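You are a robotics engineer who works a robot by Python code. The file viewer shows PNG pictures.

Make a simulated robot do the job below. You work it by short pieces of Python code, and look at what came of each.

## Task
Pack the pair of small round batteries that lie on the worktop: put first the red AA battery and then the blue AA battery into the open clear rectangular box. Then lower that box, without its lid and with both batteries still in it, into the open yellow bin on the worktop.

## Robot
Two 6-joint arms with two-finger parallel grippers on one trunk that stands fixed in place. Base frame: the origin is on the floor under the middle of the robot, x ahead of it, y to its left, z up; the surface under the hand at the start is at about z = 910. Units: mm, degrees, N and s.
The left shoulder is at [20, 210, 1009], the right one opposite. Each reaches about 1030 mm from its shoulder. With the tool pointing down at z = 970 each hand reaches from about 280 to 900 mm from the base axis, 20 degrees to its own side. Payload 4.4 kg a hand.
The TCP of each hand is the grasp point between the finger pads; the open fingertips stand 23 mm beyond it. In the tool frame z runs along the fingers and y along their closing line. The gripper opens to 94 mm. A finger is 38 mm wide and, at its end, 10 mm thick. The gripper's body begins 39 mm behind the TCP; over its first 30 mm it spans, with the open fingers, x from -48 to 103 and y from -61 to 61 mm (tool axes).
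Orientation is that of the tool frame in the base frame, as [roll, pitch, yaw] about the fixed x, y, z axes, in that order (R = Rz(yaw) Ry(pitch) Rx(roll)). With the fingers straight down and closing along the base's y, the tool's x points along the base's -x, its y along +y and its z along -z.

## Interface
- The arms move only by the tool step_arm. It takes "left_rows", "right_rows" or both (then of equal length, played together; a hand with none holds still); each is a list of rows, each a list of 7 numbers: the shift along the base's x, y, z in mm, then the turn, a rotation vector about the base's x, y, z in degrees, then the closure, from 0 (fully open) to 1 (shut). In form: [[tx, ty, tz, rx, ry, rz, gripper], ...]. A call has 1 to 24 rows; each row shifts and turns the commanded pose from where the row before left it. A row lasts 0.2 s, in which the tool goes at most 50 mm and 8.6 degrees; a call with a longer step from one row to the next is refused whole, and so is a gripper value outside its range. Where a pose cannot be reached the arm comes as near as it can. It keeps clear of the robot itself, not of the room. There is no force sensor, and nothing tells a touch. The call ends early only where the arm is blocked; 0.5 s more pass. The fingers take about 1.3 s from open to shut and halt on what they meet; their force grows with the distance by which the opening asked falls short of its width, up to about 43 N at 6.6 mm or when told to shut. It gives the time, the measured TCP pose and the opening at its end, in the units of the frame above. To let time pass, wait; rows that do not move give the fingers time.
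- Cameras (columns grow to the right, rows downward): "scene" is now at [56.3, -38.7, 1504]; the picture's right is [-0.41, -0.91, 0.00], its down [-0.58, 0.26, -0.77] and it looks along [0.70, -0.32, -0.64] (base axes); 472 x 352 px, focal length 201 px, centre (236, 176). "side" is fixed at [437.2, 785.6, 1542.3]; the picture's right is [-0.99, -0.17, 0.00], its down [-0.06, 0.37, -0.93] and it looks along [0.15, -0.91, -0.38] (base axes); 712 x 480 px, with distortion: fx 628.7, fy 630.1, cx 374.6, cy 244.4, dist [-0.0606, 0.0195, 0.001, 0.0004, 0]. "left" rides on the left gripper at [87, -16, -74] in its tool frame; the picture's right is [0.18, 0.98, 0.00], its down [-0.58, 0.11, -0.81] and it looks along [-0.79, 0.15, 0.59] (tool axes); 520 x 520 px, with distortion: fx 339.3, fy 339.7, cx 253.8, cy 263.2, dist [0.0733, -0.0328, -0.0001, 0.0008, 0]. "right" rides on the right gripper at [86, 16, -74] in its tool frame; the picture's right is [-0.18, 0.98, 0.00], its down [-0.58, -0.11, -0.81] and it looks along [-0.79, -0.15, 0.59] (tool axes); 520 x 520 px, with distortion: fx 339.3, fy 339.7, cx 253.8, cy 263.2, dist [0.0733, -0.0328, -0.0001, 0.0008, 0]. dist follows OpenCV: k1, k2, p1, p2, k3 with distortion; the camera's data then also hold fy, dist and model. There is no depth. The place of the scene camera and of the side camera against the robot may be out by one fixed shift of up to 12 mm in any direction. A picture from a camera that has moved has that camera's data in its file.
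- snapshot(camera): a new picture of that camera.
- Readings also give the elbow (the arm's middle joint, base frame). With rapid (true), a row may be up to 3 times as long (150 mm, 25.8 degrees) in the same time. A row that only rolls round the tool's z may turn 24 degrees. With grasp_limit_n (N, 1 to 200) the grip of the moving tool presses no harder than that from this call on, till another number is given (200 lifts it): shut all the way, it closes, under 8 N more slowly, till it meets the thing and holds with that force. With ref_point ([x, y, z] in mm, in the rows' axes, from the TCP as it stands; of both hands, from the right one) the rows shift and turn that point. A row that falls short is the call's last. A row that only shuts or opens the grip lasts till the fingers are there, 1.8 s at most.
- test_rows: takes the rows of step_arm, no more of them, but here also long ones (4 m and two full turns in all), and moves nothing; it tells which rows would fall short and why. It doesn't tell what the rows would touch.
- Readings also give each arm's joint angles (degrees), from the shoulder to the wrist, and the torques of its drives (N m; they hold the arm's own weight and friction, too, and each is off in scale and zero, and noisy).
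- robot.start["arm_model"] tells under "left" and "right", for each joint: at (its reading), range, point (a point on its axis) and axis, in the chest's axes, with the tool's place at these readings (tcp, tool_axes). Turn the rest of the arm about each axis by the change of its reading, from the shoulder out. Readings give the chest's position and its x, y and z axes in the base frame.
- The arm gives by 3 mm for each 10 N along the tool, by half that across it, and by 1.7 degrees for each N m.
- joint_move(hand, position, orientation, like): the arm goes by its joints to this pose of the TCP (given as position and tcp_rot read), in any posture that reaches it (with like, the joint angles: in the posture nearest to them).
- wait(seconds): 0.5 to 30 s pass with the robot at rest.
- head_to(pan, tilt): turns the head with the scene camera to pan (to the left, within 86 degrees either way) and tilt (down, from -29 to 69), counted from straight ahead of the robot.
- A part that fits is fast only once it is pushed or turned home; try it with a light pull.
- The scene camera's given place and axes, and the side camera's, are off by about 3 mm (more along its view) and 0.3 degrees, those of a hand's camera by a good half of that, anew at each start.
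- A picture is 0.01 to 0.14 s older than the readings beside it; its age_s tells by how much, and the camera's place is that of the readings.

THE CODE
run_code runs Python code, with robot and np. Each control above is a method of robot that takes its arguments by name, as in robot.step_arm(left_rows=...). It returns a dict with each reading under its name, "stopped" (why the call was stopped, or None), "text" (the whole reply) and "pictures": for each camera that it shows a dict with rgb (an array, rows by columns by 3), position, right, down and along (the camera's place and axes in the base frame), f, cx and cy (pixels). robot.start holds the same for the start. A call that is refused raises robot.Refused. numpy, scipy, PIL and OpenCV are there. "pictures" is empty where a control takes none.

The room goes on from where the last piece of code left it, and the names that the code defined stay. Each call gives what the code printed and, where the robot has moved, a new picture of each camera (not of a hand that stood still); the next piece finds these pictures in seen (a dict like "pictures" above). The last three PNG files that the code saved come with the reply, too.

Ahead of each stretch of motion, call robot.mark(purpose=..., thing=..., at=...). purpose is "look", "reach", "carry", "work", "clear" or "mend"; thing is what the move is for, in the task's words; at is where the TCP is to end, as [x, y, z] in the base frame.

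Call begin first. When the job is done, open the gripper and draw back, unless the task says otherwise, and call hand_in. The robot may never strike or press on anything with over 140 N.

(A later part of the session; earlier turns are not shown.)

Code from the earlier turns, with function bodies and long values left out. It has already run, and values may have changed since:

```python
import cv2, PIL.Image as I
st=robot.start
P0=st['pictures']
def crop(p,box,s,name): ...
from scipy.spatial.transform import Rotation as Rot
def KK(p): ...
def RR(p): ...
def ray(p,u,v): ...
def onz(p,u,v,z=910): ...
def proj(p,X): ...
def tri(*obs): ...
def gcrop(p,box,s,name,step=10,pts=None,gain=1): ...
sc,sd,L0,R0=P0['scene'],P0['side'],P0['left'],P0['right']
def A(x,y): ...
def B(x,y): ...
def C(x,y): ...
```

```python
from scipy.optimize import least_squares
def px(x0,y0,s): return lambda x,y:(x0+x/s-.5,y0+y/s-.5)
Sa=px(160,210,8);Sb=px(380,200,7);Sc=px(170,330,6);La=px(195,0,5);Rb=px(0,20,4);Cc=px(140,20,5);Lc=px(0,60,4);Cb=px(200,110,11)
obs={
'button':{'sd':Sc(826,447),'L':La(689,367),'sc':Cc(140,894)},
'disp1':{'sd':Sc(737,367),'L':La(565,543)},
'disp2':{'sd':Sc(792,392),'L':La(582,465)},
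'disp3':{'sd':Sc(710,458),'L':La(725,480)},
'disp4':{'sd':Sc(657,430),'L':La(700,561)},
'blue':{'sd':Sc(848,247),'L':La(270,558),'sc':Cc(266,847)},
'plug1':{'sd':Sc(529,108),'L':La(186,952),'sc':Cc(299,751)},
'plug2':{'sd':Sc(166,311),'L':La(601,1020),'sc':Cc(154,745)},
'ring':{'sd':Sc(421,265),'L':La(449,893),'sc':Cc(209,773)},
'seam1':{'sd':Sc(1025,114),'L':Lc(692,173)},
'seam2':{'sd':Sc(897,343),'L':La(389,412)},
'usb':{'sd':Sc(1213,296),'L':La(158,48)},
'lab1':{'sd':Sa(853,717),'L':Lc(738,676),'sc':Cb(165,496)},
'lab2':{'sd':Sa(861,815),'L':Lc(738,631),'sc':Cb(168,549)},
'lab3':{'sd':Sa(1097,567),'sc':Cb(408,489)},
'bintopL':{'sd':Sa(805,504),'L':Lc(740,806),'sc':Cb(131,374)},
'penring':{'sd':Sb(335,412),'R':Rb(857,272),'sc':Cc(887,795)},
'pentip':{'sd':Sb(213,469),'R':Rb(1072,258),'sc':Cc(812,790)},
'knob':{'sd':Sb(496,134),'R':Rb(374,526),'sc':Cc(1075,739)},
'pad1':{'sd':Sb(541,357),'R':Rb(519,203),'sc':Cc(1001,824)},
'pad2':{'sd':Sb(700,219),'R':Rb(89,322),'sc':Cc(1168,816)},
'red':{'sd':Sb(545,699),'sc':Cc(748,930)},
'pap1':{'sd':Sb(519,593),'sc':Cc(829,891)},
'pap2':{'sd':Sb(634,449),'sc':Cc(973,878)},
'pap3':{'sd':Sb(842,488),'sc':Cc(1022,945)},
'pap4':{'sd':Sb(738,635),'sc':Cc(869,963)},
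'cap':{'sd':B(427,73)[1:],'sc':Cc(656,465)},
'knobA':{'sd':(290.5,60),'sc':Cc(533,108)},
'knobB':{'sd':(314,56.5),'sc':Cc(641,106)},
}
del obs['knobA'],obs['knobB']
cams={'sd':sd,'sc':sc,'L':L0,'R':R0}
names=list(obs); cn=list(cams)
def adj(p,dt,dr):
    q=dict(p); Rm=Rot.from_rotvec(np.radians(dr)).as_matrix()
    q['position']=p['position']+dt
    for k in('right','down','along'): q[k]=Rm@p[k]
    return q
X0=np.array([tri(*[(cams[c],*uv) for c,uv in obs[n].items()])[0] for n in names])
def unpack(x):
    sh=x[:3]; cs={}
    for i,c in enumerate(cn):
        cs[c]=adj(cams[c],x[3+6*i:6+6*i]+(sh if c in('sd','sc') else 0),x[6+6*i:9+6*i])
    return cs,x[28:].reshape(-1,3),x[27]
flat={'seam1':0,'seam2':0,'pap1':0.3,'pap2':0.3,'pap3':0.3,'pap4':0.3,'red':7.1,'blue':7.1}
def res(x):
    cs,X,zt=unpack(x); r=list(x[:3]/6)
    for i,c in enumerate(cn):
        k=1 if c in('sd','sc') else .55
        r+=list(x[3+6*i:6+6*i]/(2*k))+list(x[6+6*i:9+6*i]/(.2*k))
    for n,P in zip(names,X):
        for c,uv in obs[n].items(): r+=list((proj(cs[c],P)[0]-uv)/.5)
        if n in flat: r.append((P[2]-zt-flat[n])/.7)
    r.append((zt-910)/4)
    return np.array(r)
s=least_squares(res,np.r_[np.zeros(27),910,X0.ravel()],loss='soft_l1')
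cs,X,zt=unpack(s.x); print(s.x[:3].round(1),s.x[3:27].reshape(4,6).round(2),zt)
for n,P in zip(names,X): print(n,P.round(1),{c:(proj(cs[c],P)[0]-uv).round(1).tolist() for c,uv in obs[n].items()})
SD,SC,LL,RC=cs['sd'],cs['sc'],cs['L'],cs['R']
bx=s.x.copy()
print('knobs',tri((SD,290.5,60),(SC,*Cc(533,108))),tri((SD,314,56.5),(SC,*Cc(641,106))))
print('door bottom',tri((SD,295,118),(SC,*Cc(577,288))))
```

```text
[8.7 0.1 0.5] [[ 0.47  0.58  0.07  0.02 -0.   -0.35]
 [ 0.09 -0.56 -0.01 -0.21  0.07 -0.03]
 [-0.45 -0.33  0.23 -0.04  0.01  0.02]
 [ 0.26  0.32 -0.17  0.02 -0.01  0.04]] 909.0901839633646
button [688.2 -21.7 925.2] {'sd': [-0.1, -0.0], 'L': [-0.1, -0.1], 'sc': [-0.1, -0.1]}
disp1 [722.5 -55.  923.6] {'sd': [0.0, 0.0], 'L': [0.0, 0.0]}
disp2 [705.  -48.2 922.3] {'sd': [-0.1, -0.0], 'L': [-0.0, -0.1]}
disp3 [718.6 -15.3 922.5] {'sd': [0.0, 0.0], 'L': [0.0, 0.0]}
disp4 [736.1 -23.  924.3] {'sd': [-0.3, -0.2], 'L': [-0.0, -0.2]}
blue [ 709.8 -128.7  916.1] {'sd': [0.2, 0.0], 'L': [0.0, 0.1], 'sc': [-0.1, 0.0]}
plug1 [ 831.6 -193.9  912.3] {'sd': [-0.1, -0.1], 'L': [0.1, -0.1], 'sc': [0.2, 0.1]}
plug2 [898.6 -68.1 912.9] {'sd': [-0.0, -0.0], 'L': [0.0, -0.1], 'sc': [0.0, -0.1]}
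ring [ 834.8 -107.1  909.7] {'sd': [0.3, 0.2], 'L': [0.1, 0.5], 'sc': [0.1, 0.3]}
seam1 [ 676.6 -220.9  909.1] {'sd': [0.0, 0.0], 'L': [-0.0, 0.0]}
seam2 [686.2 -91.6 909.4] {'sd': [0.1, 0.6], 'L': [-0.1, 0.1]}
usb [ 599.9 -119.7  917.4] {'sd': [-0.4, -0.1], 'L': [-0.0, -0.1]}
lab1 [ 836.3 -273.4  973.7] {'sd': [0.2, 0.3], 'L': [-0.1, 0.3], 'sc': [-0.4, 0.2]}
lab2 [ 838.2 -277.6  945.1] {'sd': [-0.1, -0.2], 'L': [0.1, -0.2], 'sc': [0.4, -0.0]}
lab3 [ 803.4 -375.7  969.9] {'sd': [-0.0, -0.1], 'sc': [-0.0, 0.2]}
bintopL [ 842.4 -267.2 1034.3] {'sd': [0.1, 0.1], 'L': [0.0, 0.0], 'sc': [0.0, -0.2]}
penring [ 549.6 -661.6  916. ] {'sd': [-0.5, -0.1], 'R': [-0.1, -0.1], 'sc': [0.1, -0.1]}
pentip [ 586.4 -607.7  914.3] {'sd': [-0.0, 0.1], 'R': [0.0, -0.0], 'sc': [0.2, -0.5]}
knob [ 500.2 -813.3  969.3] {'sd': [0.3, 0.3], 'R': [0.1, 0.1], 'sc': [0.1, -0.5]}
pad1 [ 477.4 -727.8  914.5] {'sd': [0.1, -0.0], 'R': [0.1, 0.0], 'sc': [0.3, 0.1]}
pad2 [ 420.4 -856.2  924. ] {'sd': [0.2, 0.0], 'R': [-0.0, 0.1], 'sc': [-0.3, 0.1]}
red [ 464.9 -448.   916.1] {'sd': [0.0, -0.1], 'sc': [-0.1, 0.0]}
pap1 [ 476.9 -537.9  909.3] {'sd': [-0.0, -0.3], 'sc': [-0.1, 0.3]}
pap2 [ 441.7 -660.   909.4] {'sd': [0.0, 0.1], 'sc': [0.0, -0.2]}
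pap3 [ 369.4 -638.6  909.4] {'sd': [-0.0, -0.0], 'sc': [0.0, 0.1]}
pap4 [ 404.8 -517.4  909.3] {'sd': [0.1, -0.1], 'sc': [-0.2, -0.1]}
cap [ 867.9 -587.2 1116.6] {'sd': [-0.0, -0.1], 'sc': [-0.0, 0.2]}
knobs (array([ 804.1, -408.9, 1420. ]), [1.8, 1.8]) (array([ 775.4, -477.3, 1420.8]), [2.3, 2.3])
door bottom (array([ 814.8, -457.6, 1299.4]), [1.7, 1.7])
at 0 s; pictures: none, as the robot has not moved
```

```python
def rrect(c,ang,L,W,r,z,n=12,m=30):
    pts=[]
    cs_=[(L/2-r,W/2-r),(-L/2+r,W/2-r),(-L/2+r,-W/2+r),(L/2-r,-W/2+r)]
    for i,(a,b) in enumerate(cs_):
        for t in np.linspace(i*np.pi/2,(i+1)*np.pi/2,n): pts.append((a+r*np.cos(t),b+r*np.sin(t)))
    pts.append(pts[0]); pts=np.array(pts)
    a=np.radians(ang); Rm=np.array([[np.cos(a),-np.sin(a)],[np.sin(a),np.cos(a)]])
    return np.c_[pts@Rm.T+c[:2],np.full(len(pts),z)]
def dpoly(q,poly):
    a=poly[:-1];b=poly[1:];d=b-a;t=np.clip(((q-a)*d).sum(1)/((d*d).sum(1)+1e-9),0,1)
    return np.linalg.norm(a+t[:,None]*d-q,axis=1).min()
S1=px(270,215,10);R1=px(240,30,4)
rim=[(SD,S1(*p)) for p in [(385,365),(450,350),(505,343),(560,352),(650,393),(740,435),(850,495),(890,525),(885,555),(800,592),(705,622),(640,620),(590,600),(450,535),(315,465)]]
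rim+=[(RC,R1(*p)) for p in [(770,265),(850,243),(995,248),(1030,290),(1020,340),(715,320),(940,470)]]
rim+=[(SC,Cb(*p)) for p in [(610,400),(660,385),(548,530),(555,572),(650,597),(735,598),(775,490)]]
rim+=[(LL,Lc(*p)) for p in [(145,492),(60,465),(10,490),(25,620)]]
bot=[(SD,S1(*p)) for p in [(315,660),(450,735),(600,825),(690,840),(760,822),(850,778)]]
bot+=[(RC,R1(*p)) for p in [(760,178),(850,175),(900,180),(700,215),(670,275),(600,450),(555,560)]]
bot+=[(SC,Cb(*p)) for p in [(560,660),(620,683),(690,688),(720,660)]]
bot+=[(LL,Lc(*p)) for p in [(120,390),(180,400)]]
def boxm(x): 
    return rrect(x[:2],x[2],x[3],x[4],x[5],909+x[6]),rrect(x[:2],x[2],x[3]-x[7],x[4]-x[7],x[8],910)
def rb(x):
    T,Bt=boxm(x)
    return [dpoly(np.array(q),proj(c,T)) for c,q in rim]+[dpoly(np.array(q),proj(c,Bt)) for c,q in bot]
s=least_squares(rb,[770,-490,-40,160,80,18,60,10,15],loss='soft_l1',f_scale=.5);print(s.x.round(1),np.round(s.fun,1));BX=s.x
def over(p,box,s,name,polys,gain=1.5):
    x0,y0,x1,y1=box
    im=np.clip(p['rgb'][y0:y1,x0:x1].astype(float)*gain,0,255).astype(np.uint8)
    im=cv2.resize(im,None,fx=s,fy=s,interpolation=cv2.INTER_CUBIC)
    for P in polys:
        P=np.array(P,float)
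        P=np.concatenate([np.linspace(a,b,8) for a,b in zip(P[:-1],P[1:])]) if len(P)>1 else P
        uv=(proj(p,P)-[x0,y0]+.5)*s
        cv2.polylines(im,[uv.round().astype(np.int32)],False,(255,0,255),1)
    I.fromarray(im).save(name)
over(SD,(270,215,390,315),8,'a.png',boxm(BX));over(SC,(200,110,310,185),9,'b.png',boxm(BX));over(RC,(340,50,520,240),5,'c.png',boxm(BX))
```

```text
[ 763.9 -482.9  -40.2  165.9   85.6   27.4   59.1   20.5   16.6] [0.4 0.6 0.2 0.1 0.1 0.3 0.3 0.5 0.1 0.  0.  0.5 1.7 1.  0.7 1.2 0.2 0.3
 0.1 0.7 0.9 2.  0.3 0.1 0.1 0.1 0.1 0.9 0.7 0.6 0.6 1.9 0.3 0.2 0.6 0.3
 0.4 0.1 0.3 0.4 0.7 1.1 0.1 0.5 0.8 0.5 0.1 0.4 0.4 0.7 1.2 0.8]
at 0 s; pictures: a.png, b.png, c.png
```

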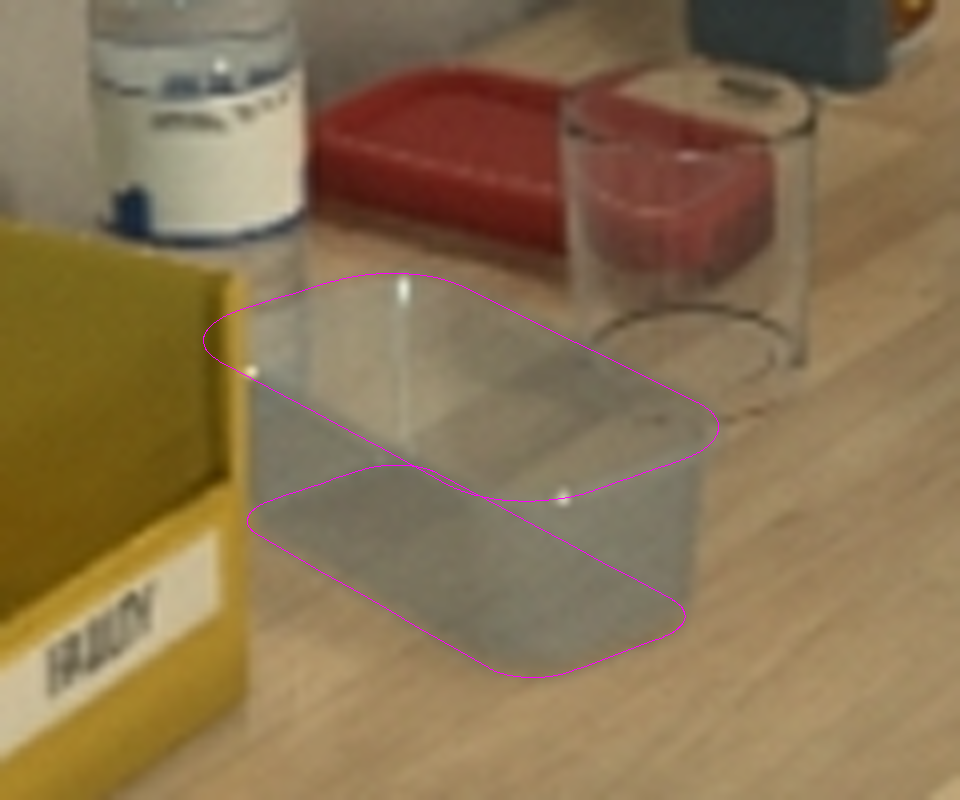

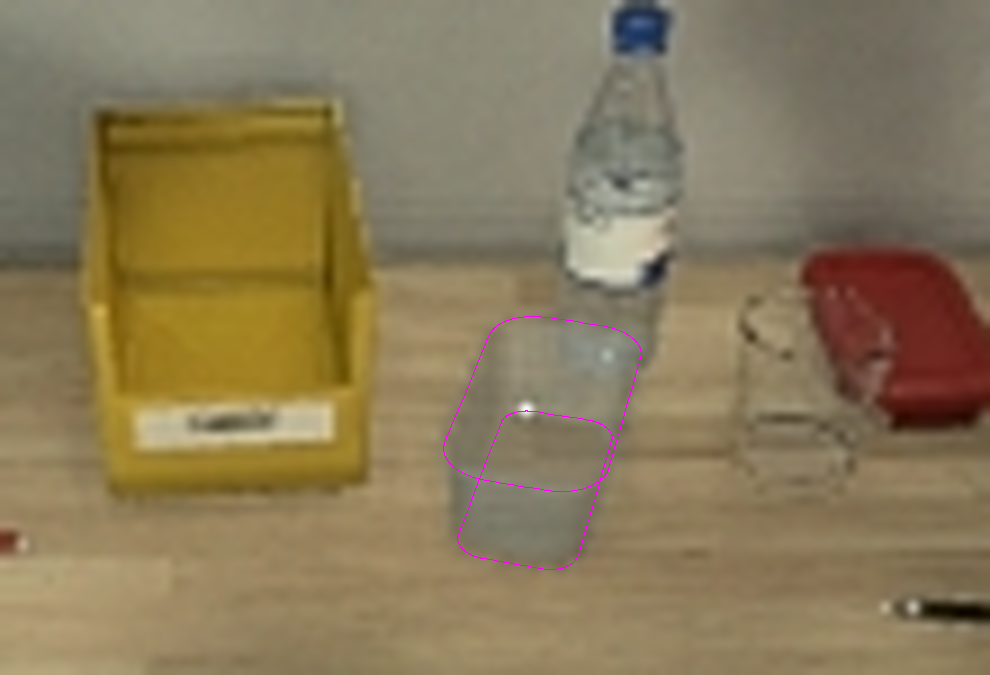

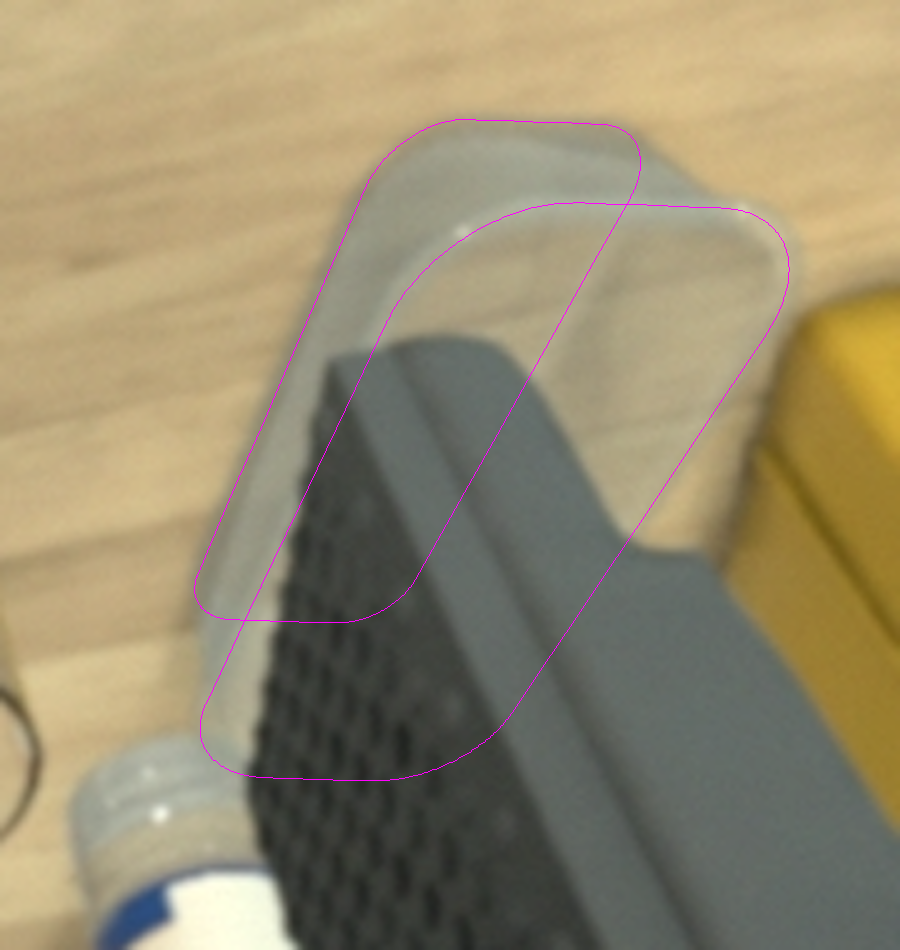

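```python
ZT=909
for n,p in dict(backL=(88,348),backR=(466,167),frontR=(1124,315),frontL=(775,523)).items(): print(n,onz(SD,*Sa(*p),1034).round(1))
for n,p in dict(backL=(115,135),backR=(415,120),frontR=(458,355),frontL=(110,374)).items(): print(n,onz(SC,*Cb(*p),1034).round(1))
print('bottom',onz(SD,*Sa(150,760),ZT),onz(SD,*Sa(780,955),ZT),onz(SD,*Sa(830,948),ZT),onz(SD,*Sa(1128,735),ZT),onz(LL,*Lc(540,567),ZT),onz(LL,*Lc(780,578),ZT),onz(SC,*Cb(135,605),ZT),onz(SC,*Cb(448,592),ZT))
print('frontwall',tri((SD,*Sa(820,700)),(LL,*Lc(752,697))),tri((SD,*Sa(1105,518)),(SC,*Cb(425,470))))
print('frontR inner top',tri((SD,*Sa(1104,316)),(SC,*Cb(433,357))))
print('floor back',tri((LL,*Lc(570,870)),(SC,*Cb(398,335))),onz(LL,*Lc(570,870),912),onz(LL,*Lc(780,872),912))
print('glass',tri((SD,*S1(862,135)),(RC,*R1(312,703))),tri((SD,*S1(862,455)),(RC,*R1(287,540))))
# cupboard bottom edge
gcrop(sd,(80,0,400,170),4,'a.png',20,gain=1.5)
for h in (1330,1340,1350,1360,1370,1380):
    print(h,onz(SD,182,146,h).round(),onz(SD,355,101,h).round(),onz(SC,*Cc(260,290),h).round(),onz(SC,*Cc(900,287),h).round())
```

```text
backL [1060.5 -330.8 1034. ]
backR [1013.6 -472.  1034. ]
frontR [ 798.6 -395.9 1034. ]
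frontL [ 846.5 -256.6 1034. ]
backL [1064. -334. 1034.]
backR [1020.3 -477.2 1034. ]
frontR [ 800.9 -397.3 1034. ]
frontL [ 845.1 -258.7 1034. ]
bottom [1062.8621966  -338.90660039  909.        ] [ 858.12269542 -266.46660887  909.        ] [ 846.79551742 -271.94169507  909.        ] [ 803.62921634 -397.12521828  909.        ] [ 814.07407422 -362.25860727  909.        ] [ 847.00437077 -267.07920684  909.        ] [ 852.83771557 -262.62823452  909.        ] [ 804.46745569 -396.69726467  909.        ]
frontwall (array([ 843.1, -269.5,  980. ]), [0.5, 0.5]) (array([ 802.6, -383.5,  980.1]), [0.5, 0.5])
frontR inner top (array([ 800.6, -385.6, 1036.9]), [0.9, 0.9])
floor back (array([1009.6, -463.1,  919.9]), [1.0, 1.0]) [1018.20743272 -469.50373716  912.        ] [1052.19227851 -358.33665197  912.        ]
glass (array([ 722.3, -623.1, 1000.2]), [0.8, 0.8]) (array([ 722.8, -623.3,  914.7]), [1.5, 1.5])
1330 [ 872.  -62. 1330.] [ 695. -489. 1330.] [ 787. -202. 1330.] [ 624. -601. 1330.]
1340 [ 852.  -22. 1340.] [ 683. -429. 1340.] [ 746. -192. 1340.] [ 592. -569. 1340.]
1350 [ 832.   18. 1350.] [ 672. -369. 1350.] [ 705. -183. 1350.] [ 560. -537. 1350.]
1360 [ 812.   58. 1360.] [ 660. -309. 1360.] [ 663. -174. 1360.] [ 528. -505. 1360.]
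1370 [ 792.   97. 1370.] [ 648. -249. 1370.] [ 622. -164. 1370.] [ 496. -472. 1370.]
1380 [ 772.  137. 1380.] [ 637. -189. 1380.] [ 580. -155. 1380.] [ 464. -440. 1380.]
at 0 s; pictures: a.png
```

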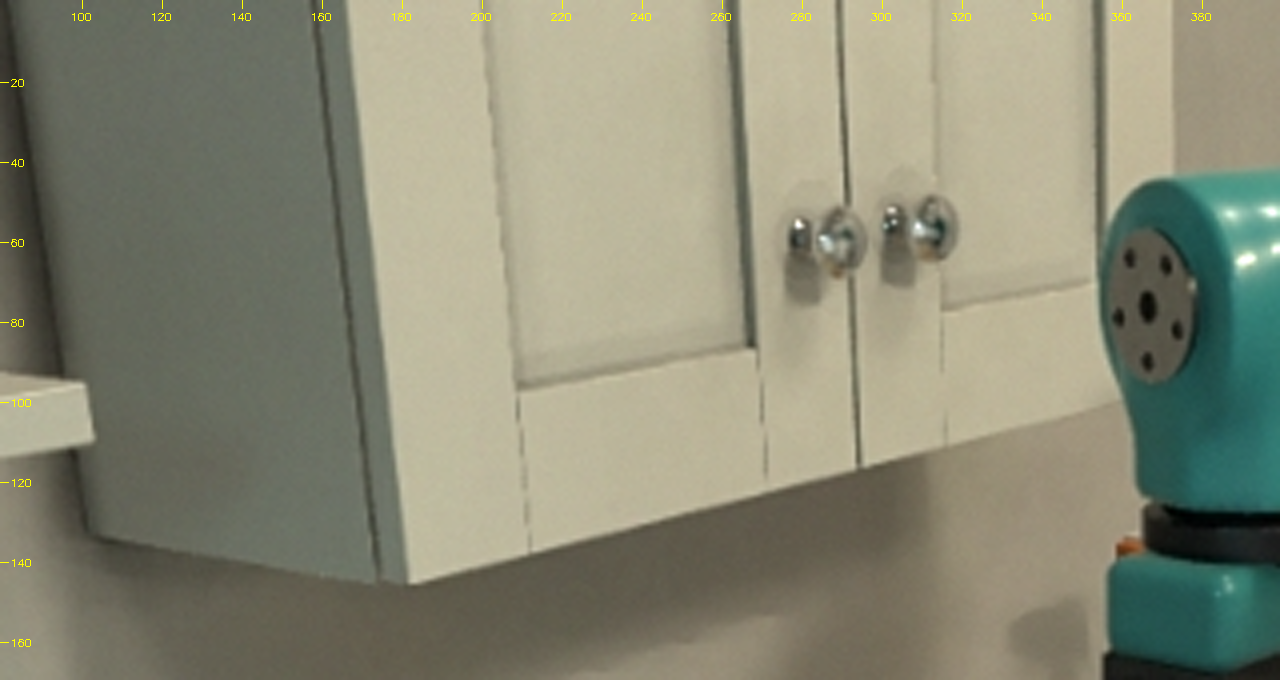

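```python
def Rm(rpy): return Rot.from_euler('xyz',rpy,degrees=True).as_matrix()
def cub(x0,x1,y0,y1,z0,z1):
    a=[(x0,y0,z0),(x1,y0,z0),(x1,y1,z0),(x0,y1,z0),(x0,y0,z0)]
    b=[(x,y,z1) for x,y,_ in a]
    return [np.array(a,float),np.array(b,float)]+[np.array([a[i],b[i]],float) for i in range(4)]
def tw(polys,pos,R): return [P@R.T+pos for P in polys]
G=cub(-19,19,47,57,-39,23)+cub(-19,19,-57,-47,-39,23)+cub(-30,30,-61,61,-100,-60)
pl,Rl=np.array(st['left_position']),Rm(st['left_tcp_rot']); pr,Rr=np.array(st['right_position']),Rm(st['right_tcp_rot'])
over(SD,(335,20,505,240),5,'a.png',tw(G,pl,Rl)+tw(G,pr,Rr),2)
over(SC,(120,20,220,150),8,'b.png',tw(G,pl,Rl),2)
over(SC,(295,20,385,135),9,'c.png',tw(G,pr,Rr),2)
AM=st['arm_model']; CH=np.array([0,0,1009.])
def fk(h,q):
    m=AM[h]; T=np.eye(4); pts=[]
    for i in range(7):
        p=np.array(m['point'][i]); pts.append(T[:3,:3]@p+T[:3,3]+CH)
        ax=np.array(m['axis'][i])
        if np.linalg.norm(ax)<.5: continue
        R=Rot.from_rotvec(ax/np.linalg.norm(ax)*np.radians(q[i]-m['at'][i])).as_matrix()
        M=np.eye(4);M[:3,:3]=R;M[:3,3]=p-R@p;T=T@M
    return T[:3,:3]@np.array(m['tcp'])+T[:3,3]+CH,T[:3,:3]@np.array(m['tool_axes']).T,np.array(pts)
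def ik(h,pos,R,q0=None):
    m=AM[h]; q0=np.array(m['at'] if q0 is None else q0,float); idx=[0,1,3,4,5,6]; rg=np.array(m['range'])[idx]
    def f(x):
        q=np.zeros(7);q[idx]=x;p,Rr_,_=fk(h,q);return np.r_[p-pos,np.degrees(Rot.from_matrix(Rr_@R.T).as_rotvec())*5]
    s=least_squares(f,np.clip(q0[idx],rg[:,0]+.01,rg[:,1]-.01),bounds=(rg[:,0],rg[:,1]));q=np.zeros(7);q[idx]=s.x
    return q,np.linalg.norm(s.fun)
def ori(head,tilt=0):
    # head: heading (deg) of tool -x; tilt: fingers lean toward heading
    return Rot.from_euler('z',head,degrees=True).as_matrix()@Rot.from_euler('y',-tilt,degrees=True).as_matrix()@np.diag([-1.,1,-1])
b1=onz(LL,*La(322,490),916.2);b2=onz(LL,*La(216,628),916.2);print('blue',b1,b2,np.degrees(np.arctan2(*(b2-b1)[1::-1])))
r1=onz(SD,*Sb(566,733),916.2);r2=onz(SD,*Sb(524,664),916.2);print('red',r1,r2,np.degrees(np.arctan2(*(r2-r1)[1::-1])))
for n,p,R in [('red',(465,-448,934),ori(-71)),('blue',(710,-129,934),ori(-55)),('blueup',(710,-129,1060),ori(-55)),('boxfar',(789,-504,937),ori(-40)),('boxfarup',(789,-504,1030),ori(-40)),('bin20',(897,-352,965),ori(-18.5,20)),('bin25',(897,-352,965),ori(-18.5,25)),('bin25up',(890,-350,1080),ori(-18.5,25)),('bin30',(897,-352,965),ori(-18.5,30))]:
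    q,e=ik('right',np.array(p),R);print(n,q.round(),round(e,1),fk('right',q)[2][[3,4,5]].round().tolist())
```

```text
blue [ 696.41037171 -111.19467082  916.2       ] [ 724.15035235 -148.21558142  916.2       ] -53.155569042592234
red [ 457.70776374 -425.94464176  916.2       ] [ 472.54526083 -470.96142641  916.2       ] -71.75782046012779
red [ 16.  19.   0. 124. -34.  36.  83.] 0.0 [[207.0, -407.0, 1392.0], [306.0, -409.0, 1315.0], [465.0, -448.0, 1111.0]]
blue [-14.  49.   0.  85. -24.  54.  85.] 0.0 [[389.0, -215.0, 1300.0], [499.0, -170.0, 1260.0], [710.0, -129.0, 1111.0]]
blueup [-18.  43.   0.  77. -21.  68.  82.] 0.0 [[353.0, -216.0, 1340.0], [470.0, -172.0, 1331.0], [710.0, -129.0, 1237.0]]
boxfar [ 13.  60.   0.  39. -20.  77.  31.] 0.0 [[436.0, -364.0, 1160.0], [557.0, -397.0, 1171.0], [789.0, -504.0, 1114.0]]
boxfarup [ 10.  62.   0.  21. -20.  93.  28.] 0.0 [[446.0, -345.0, 1152.0], [557.0, -383.0, 1196.0], [789.0, -504.0, 1207.0]]
bin20 [  1.  66.   0.  36. -29.  61.  25.] 0.0 [[463.0, -269.0, 1154.0], [587.0, -277.0, 1169.0], [840.0, -333.0, 1131.0]]
bin25 [  1.  61.   0.  47. -34.  50.  30.] 0.0 [[450.0, -281.0, 1184.0], [575.0, -283.0, 1185.0], [826.0, -328.0, 1125.0]]
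bin25up [ -2.  59.   0.  34. -30.  64.  24.] 0.0 [[443.0, -264.0, 1206.0], [563.0, -271.0, 1239.0], [819.0, -326.0, 1240.0]]
bin30 [  1.  58.   0.  55. -41.  42.  37.] 0.0 [[440.0, -290.0, 1203.0], [565.0, -289.0, 1193.0], [813.0, -324.0, 1118.0]]
at 0 s; pictures: a.png, b.png, c.png
```

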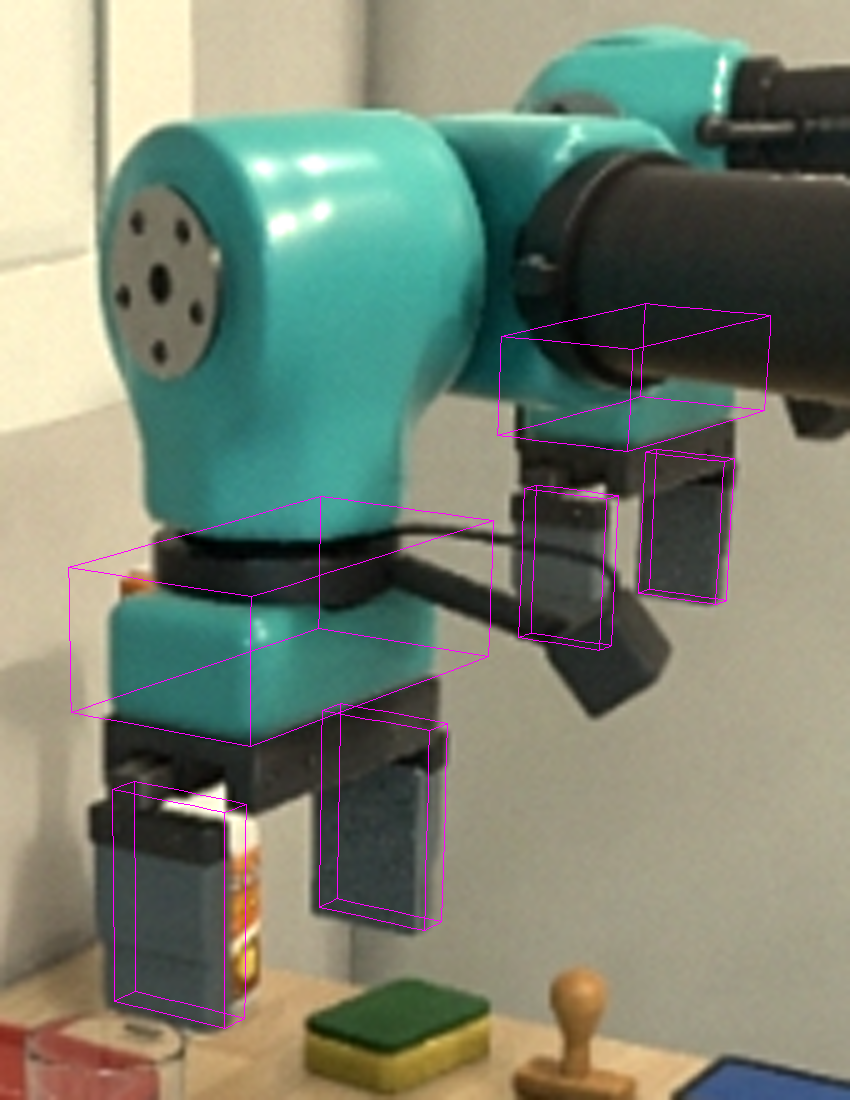

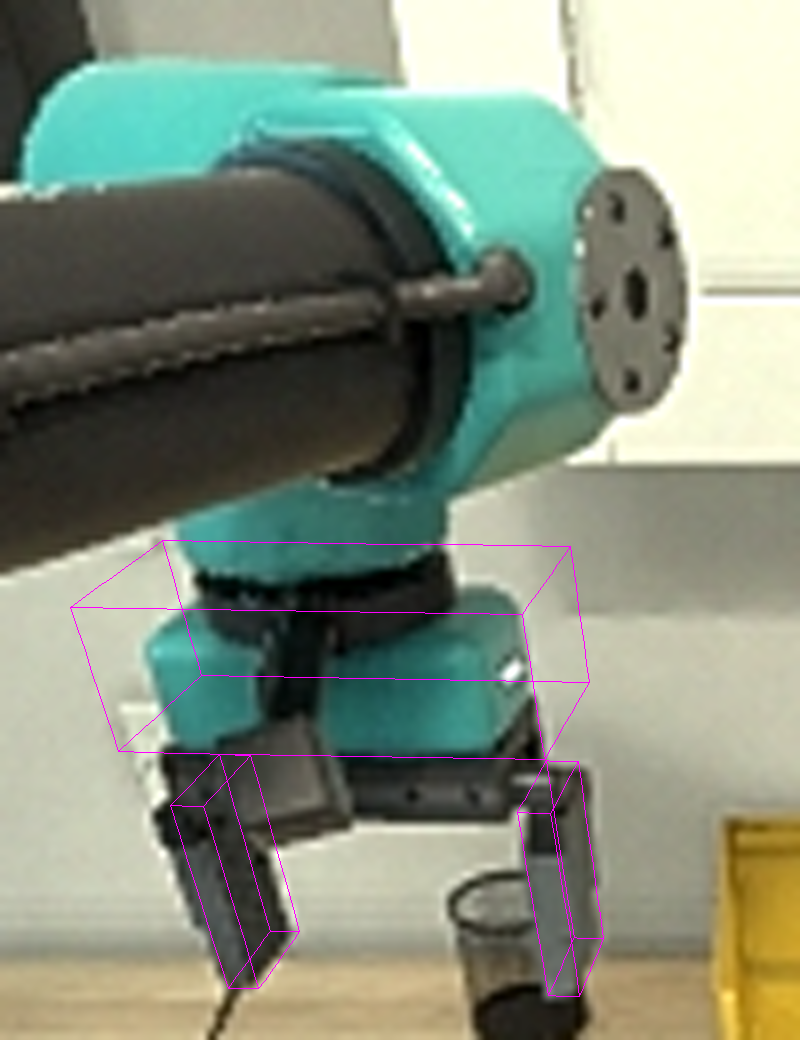

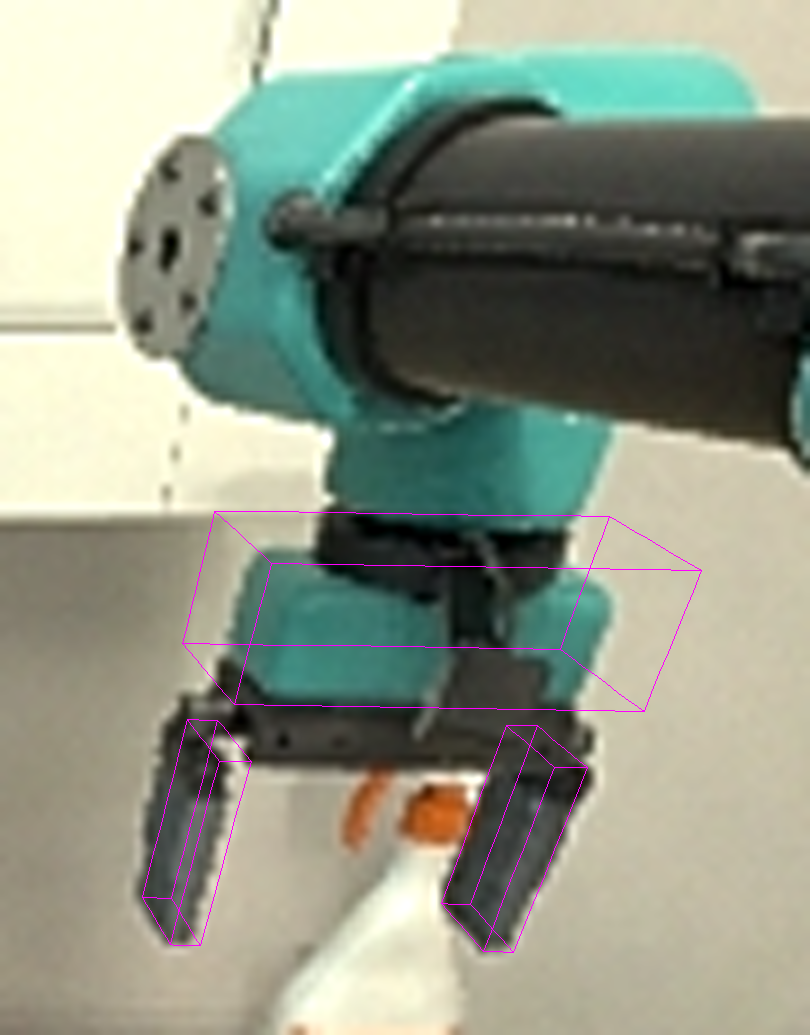

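```python
from scipy.interpolate import PchipInterpolator, CubicSpline
cmd={'left':[pl.copy(),Rl.copy(),0.],'right':[pr.copy(),Rr.copy(),0.]}
def clo(w): return float(np.clip(1-w/94,0,1))
def bez(P,t):
    P=[np.array(p,float) for p in P]
    while len(P)>1: P=[a*(1-t)+b*t for a,b in zip(P[:-1],P[1:])]
    return P[0]
def ease(t): return .5-.5*np.cos(np.pi*t)
def sm(t,a,b): return ease(np.clip((t-a)/(b-a),0,1))
def plan(h,ctrl,R1=None,g1=None,n=10,rw=(0,1),gw=(0,1)):
    p0,R0_,g0=cmd[h]; R1=R0_ if R1 is None else R1; g1=g0 if g1 is None else g1
    P=[p0]+list(ctrl); ts=np.linspace(0,1,400); C_=np.array([bez(P,t) for t in ts]); L=np.r_[0,np.cumsum(np.linalg.norm(np.diff(C_,axis=0),axis=1))]
    rv=Rot.from_matrix(R1@R0_.T).as_rotvec(); out=[]
    for i in range(1,n+1):
        t=i/n; p=bez(P,np.interp(ease(t)*L[-1],L,ts)) if L[-1]>1e-6 else p0
        out.append((p,Rot.from_rotvec(rv*sm(t,*rw)).as_matrix()@R0_,g0+(g1-g0)*sm(t,*gw)))
    return out
def rows(h,path):
    p,R,g=cmd[h]; out=[]
    for q,Q,g in path:
        out.append([float(v) for v in np.r_[q-p,np.degrees(Rot.from_matrix(Q@R.T).as_rotvec()),g]]); p,R=q,Q
    return out
def chk(r): r=np.array(r); return len(r),np.linalg.norm(r[:,:3],axis=1).max().round(1),np.linalg.norm(r[:,3:6],axis=1).max().round(1)
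def go(right=None,left=None,**kw):
    global last
    a={}
    if right is not None: a['right_rows']=rows('right',right)
    if left is not None: a['left_rows']=rows('left',left)
    last=robot.step_arm(**a,**kw)
    if right is not None: cmd['right']=[np.array(right[-1][0]),right[-1][1],right[-1][2]]
    if left is not None: cmd['left']=[np.array(left[-1][0]),left[-1][1],left[-1][2]]
    print('stopped',last['stopped'],'t',last['time_s'],'R',last['right_position'],last['right_tcp_rot'],last['right_gripper_width'],'cmd',cmd['right'][0].round(1),'tq',last['right_joint torques'])
    return last
RED=np.array([465.1,-448.3,916.2])
pR=plan('right',[(465.1,-448.3,1130),(465.1,-448.3,995)],ori(-71.8),clo(42),n=12,rw=(0,.9),gw=(0,.8))
pL=plan('left',[(460,150,1262)],ori(-5),n=12)
print(chk(rows('right',pR)),chk(rows('left',pL)))
t=robot.test_rows(right_rows=rows('right',pR),left_rows=rows('left',pL));print(t['text'])
```

```text
(12, np.float64(37.3), np.float64(6.6)) (12, np.float64(32.4), np.float64(2.8))
every row is in reach
at 0 s; pictures: scene, side
```

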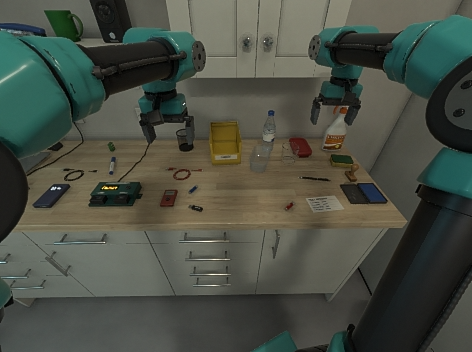

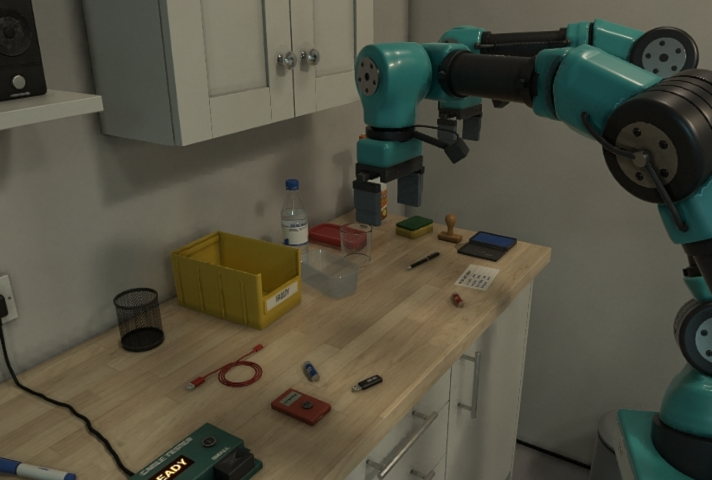

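```python
robot.mark(purpose="reach",thing="red AA battery",at=[465,-448,934])
r=go(right=pR,left=pL)
print(r['left_position'],r['left_elbow'])
```

```text
stopped None t 2.9 R [464.4, -447.7, 996.9] [180.0, -0.1, 108.1] 42.5 cmd [ 465.1 -448.3  995. ] tq [-5.97, -22.17, -0.4, -8.74, -0.66, 0.08, -0.47]
[461.1, 149.1, 1262.2] [116.3, 307.4, 1453.6]
at 3 s; pictures: scene, right, left, side
```

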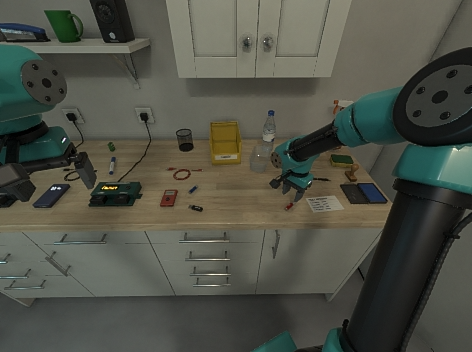

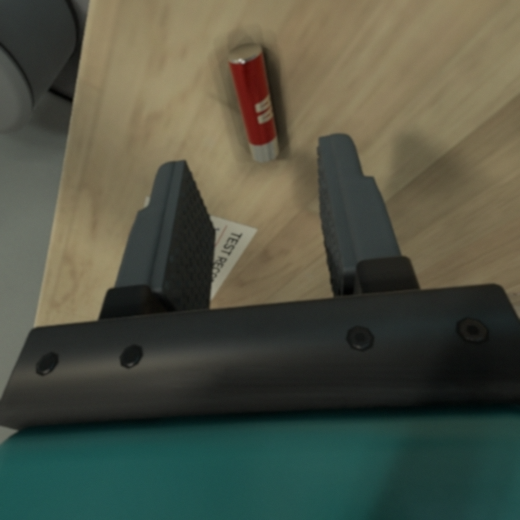

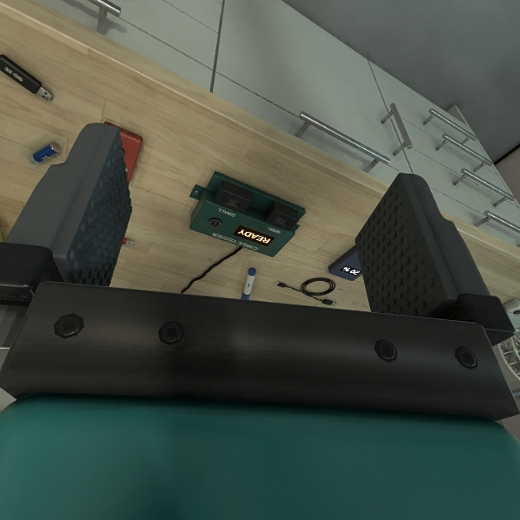

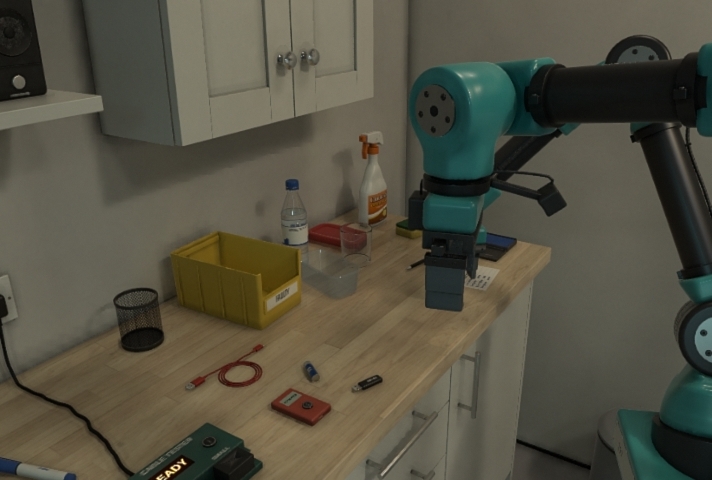

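```python
H1=seen['right']; print(H1['position'],H1['age_s'])
s2=robot.snapshot(camera='right'); H1=s2['pictures']['right']; print({k:v for k,v in s2.items() if k not in('pictures','text')})
def pose(r): return np.array(r['right_position']),Rm(r['right_tcp_rot'])
def fing(w): return cub(-19,19,w/2,w/2+10,0,23)+cub(-19,19,-w/2-10,-w/2,0,23)
def batt(c,ang,L=50,rad=7.1):
    a=np.radians(ang);u=np.array([np.cos(a),np.sin(a),0]);v=np.array([-np.sin(a),np.cos(a),0]);t=np.linspace(0,2*np.pi,25)[:,None]
    ring=rad*(np.cos(t)*v+np.sin(t)*np.array([0,0,1.]))
    return [c+ring-u*L/2,c+ring+u*L/2,np.array([c-u*L/2,c+u*L/2])]
p,R=pose(s2) if 'right_position' in s2 else pose(last)
over(H1,(130,20,390,280),4,'a.png',batt(RED,-71.8)+tw(fing(42.5),p,R)+[np.array([[476.9,-537.9,909.3],[441.7,-660,909.3]]),np.array([[476.9,-537.9,909.3],[404.8,-517.4,909.3]])],1.4)
print(tri((H1,257,229.5),(SD,*Sb(519,593)),(SC,*Cc(829,891))),onz(H1,257,229.5,909.3))
```

```text
[ 452.7 -362.8 1070.8] 0.028
{'stopped': None, 'taken': ''}
(array([ 477.7, -540.1,  908.8]), [1.2, 1.3, 0.5]) [ 478.20479349 -541.16232163  909.3       ]
at 3 s; pictures: a.png
```

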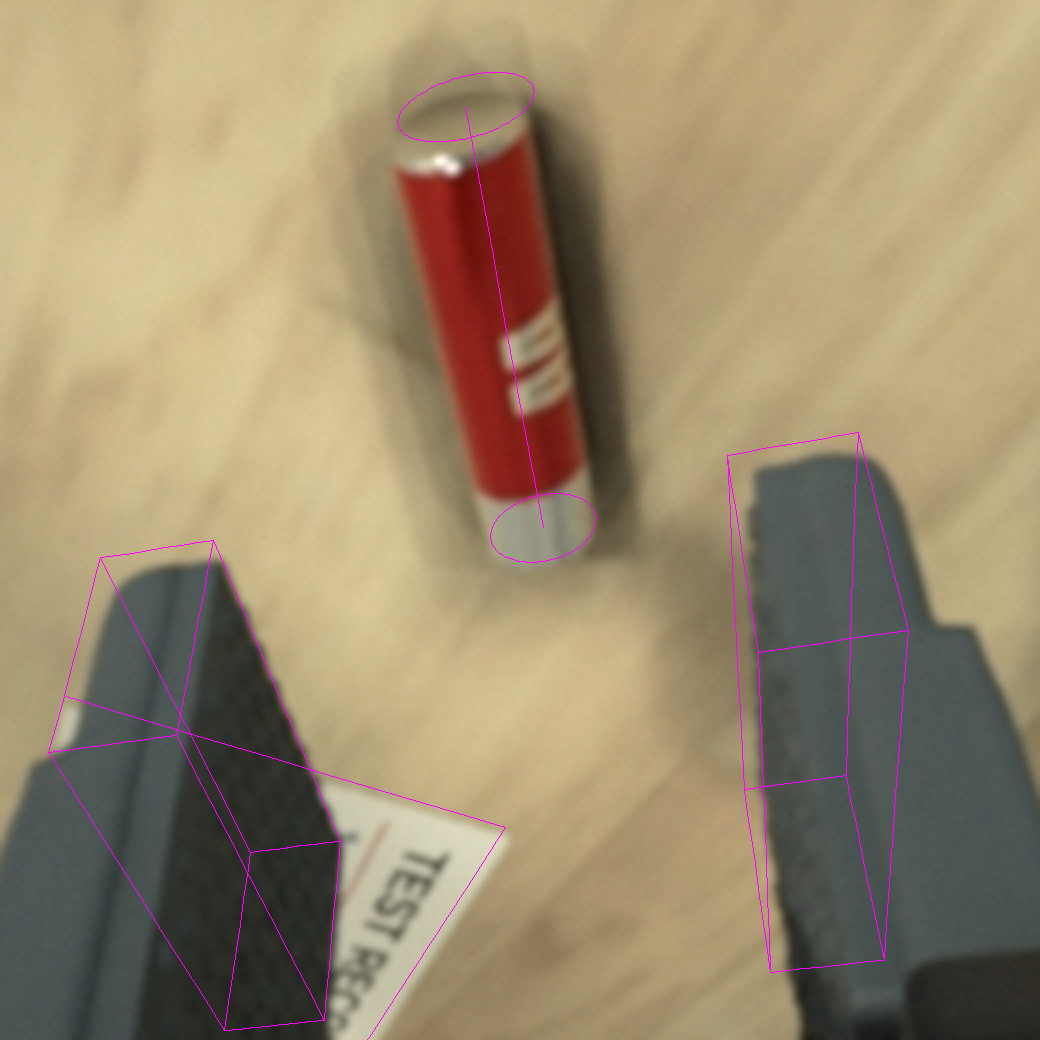

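```python
robot.mark(purpose="reach",thing="red AA battery",at=[465.5,-449.5,934])
pth=plan('right',[(465.4,-449.5,933.8)],g1=clo(32),n=5)
r=go(right=pth,grasp_limit_n=20)
```

```text
stopped None t 4.3 R [465.6, -448.9, 935.5] [-179.8, -0.1, 108.0] 31.9 cmd [ 465.4 -449.5  933.8] tq [-6.32, -24.0, -0.8, -7.46, -0.71, -0.02, -0.28]
at 4 s; pictures: scene, right, side
```

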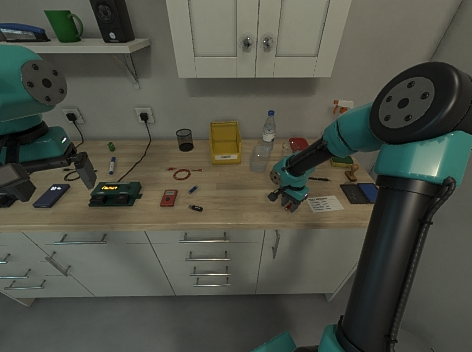

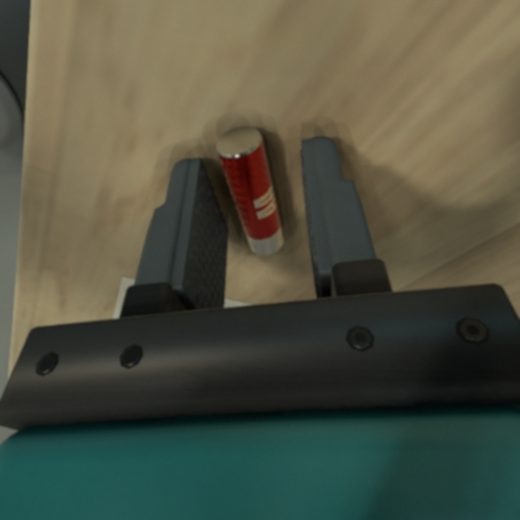

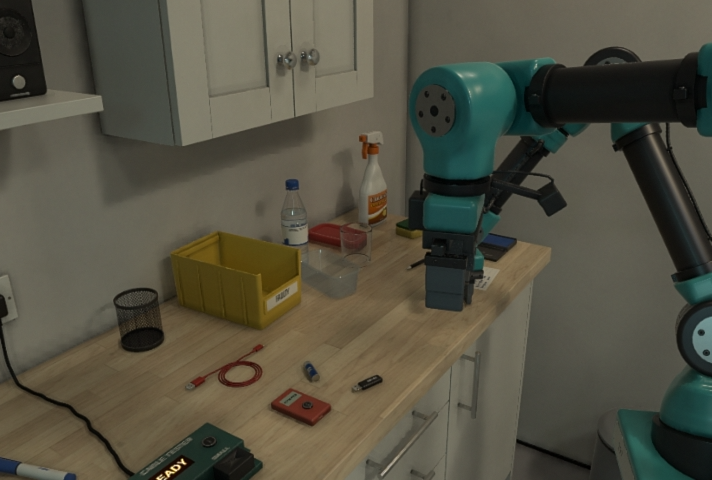

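```python
c=cmd['right']
r=go(right=[(c[0]+[0,0,-1.3],c[1],clo(22)),(c[0]+[0,0,-1.3],c[1],1.0)],grasp_limit_n=20)
```

```text
stopped None t 5.7 R [464.5, -448.4, 933.8] [-179.8, -0.1, 108.0] 13.2 cmd [ 465.4 -449.5  932.5] tq [-6.49, -24.36, -0.62, -7.36, -0.63, 0.17, -0.41]
at 6 s; pictures: scene, right, side
```

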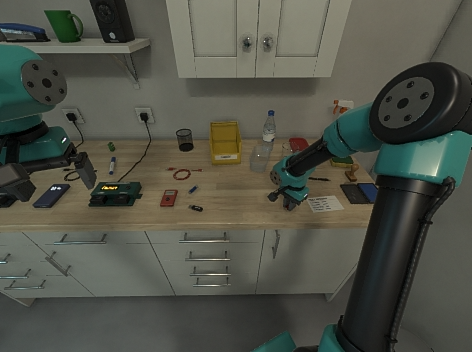

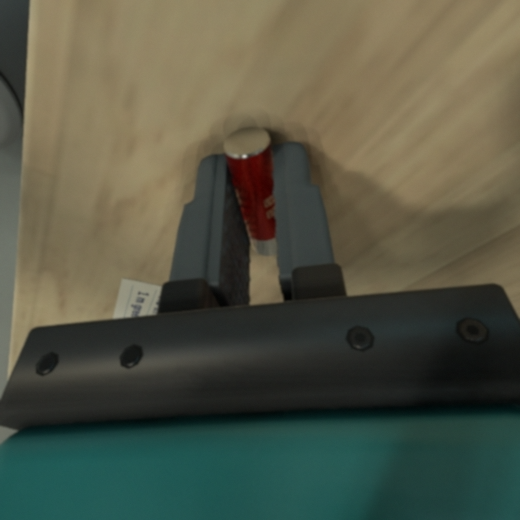

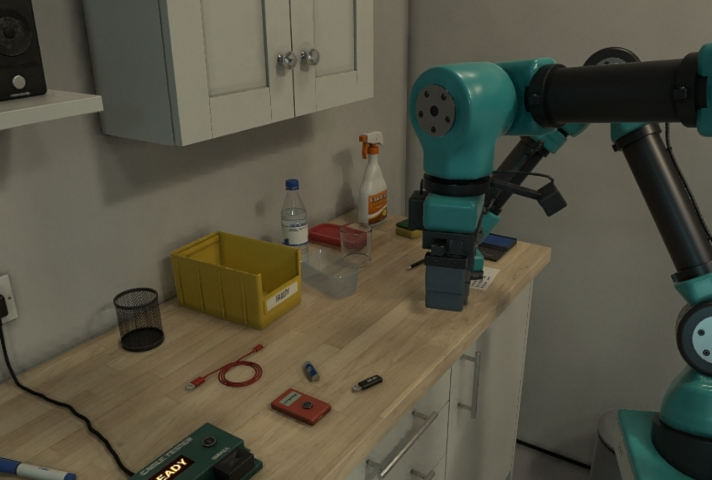

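```python
BC=np.array([763.9,-482.9,0]);BA=-40.2
def uv_(a): a=np.radians(a); return np.array([np.cos(a),np.sin(a),0]),np.array([-np.sin(a),np.cos(a),0])
bu,bv=uv_(BA); Z=np.array([0,0,1.])
T=BC+30*bu
robot.mark(purpose="carry",thing="red AA battery",at=(T+938*Z).round().tolist())
p0=cmd['right'][0]
pth=plan('right',[p0+110*Z,T-60*bu+1085*Z,T+1008*Z],ori(BA),n=14,rw=(.1,.9))
print(chk(rows('right',pth)),np.array([p[0] for p in pth]).round())
t=robot.test_rows(right_rows=rows('right',pth));print(t['text'])
if 'every row' in t['text']: r=go(right=pth)
```

```text
(14, np.float64(43.2), np.float64(4.4)) [[ 466. -450.  937.]
 [ 468. -450.  951.]
 [ 478. -450.  972.]
 [ 499. -452.  994.]
 [ 530. -454. 1014.]
 [ 568. -457. 1030.]
 [ 610. -461. 1041.]
 [ 652. -467. 1046.]
 [ 693. -473. 1047.]
 [ 728. -480. 1042.]
 [ 757. -488. 1033.]
 [ 775. -495. 1021.]
 [ 784. -500. 1012.]
 [ 787. -502. 1008.]]
every row is in reach
stopped None t 9.0 R [785.9, -504.5, 1007.9] [180.0, 0.1, 139.8] 0.0 cmd [ 786.8 -502.3 1008. ] tq [-13.18, -39.53, -0.73, -10.37, -1.21, 0.04, -0.38]
at 9 s; pictures: scene, right, side
```

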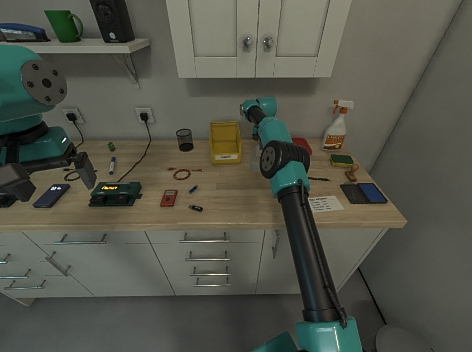

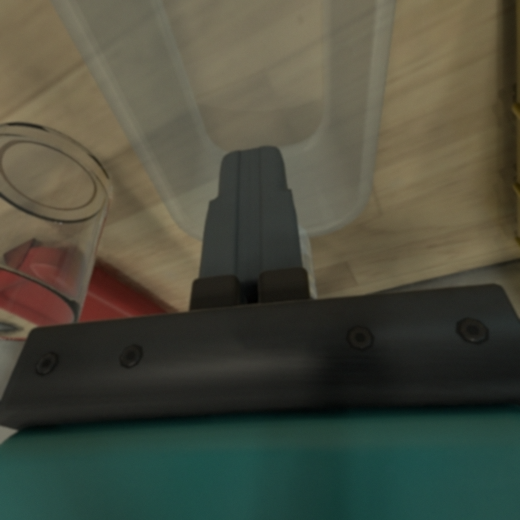

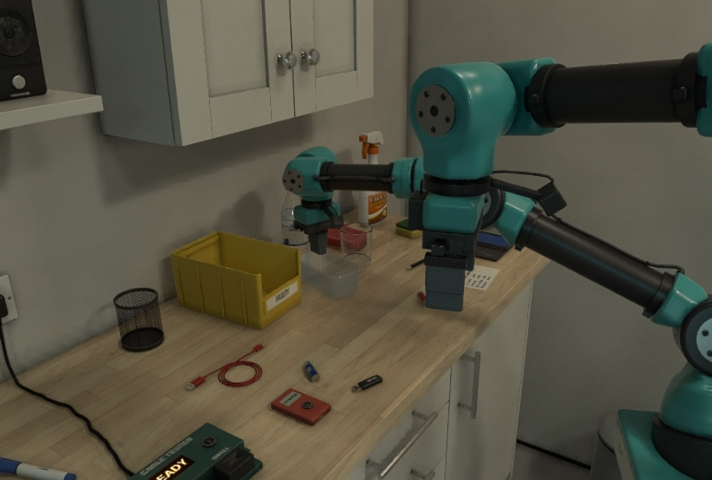

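```python
H2=seen['right'];pose2=pose(last)
def fix(p,ref,new): 
    q=dict(new); q['rgb']=p['rgb']; return q
SD2=fix(seen['side'],sd,SD);SC2=fix(seen['scene'],sc,SC)
gcrop(SD2,(380,250,480,330),10,'a.png',gain=1.6)
gcrop(SC2,(240,170,340,235),10,'b.png',gain=1.6)
gcrop(H2,(180,120,340,320),5,'c.png',gain=2)
print(onz(SD,421,297,916))
print(onz(LL if False else seen['side'],421,297,916))
```

```text
[ 544.29273777 -446.8045536   916.        ]
[ 542.5308633  -446.70758162  916.        ]
at 9 s; pictures: a.png, b.png, c.png
```

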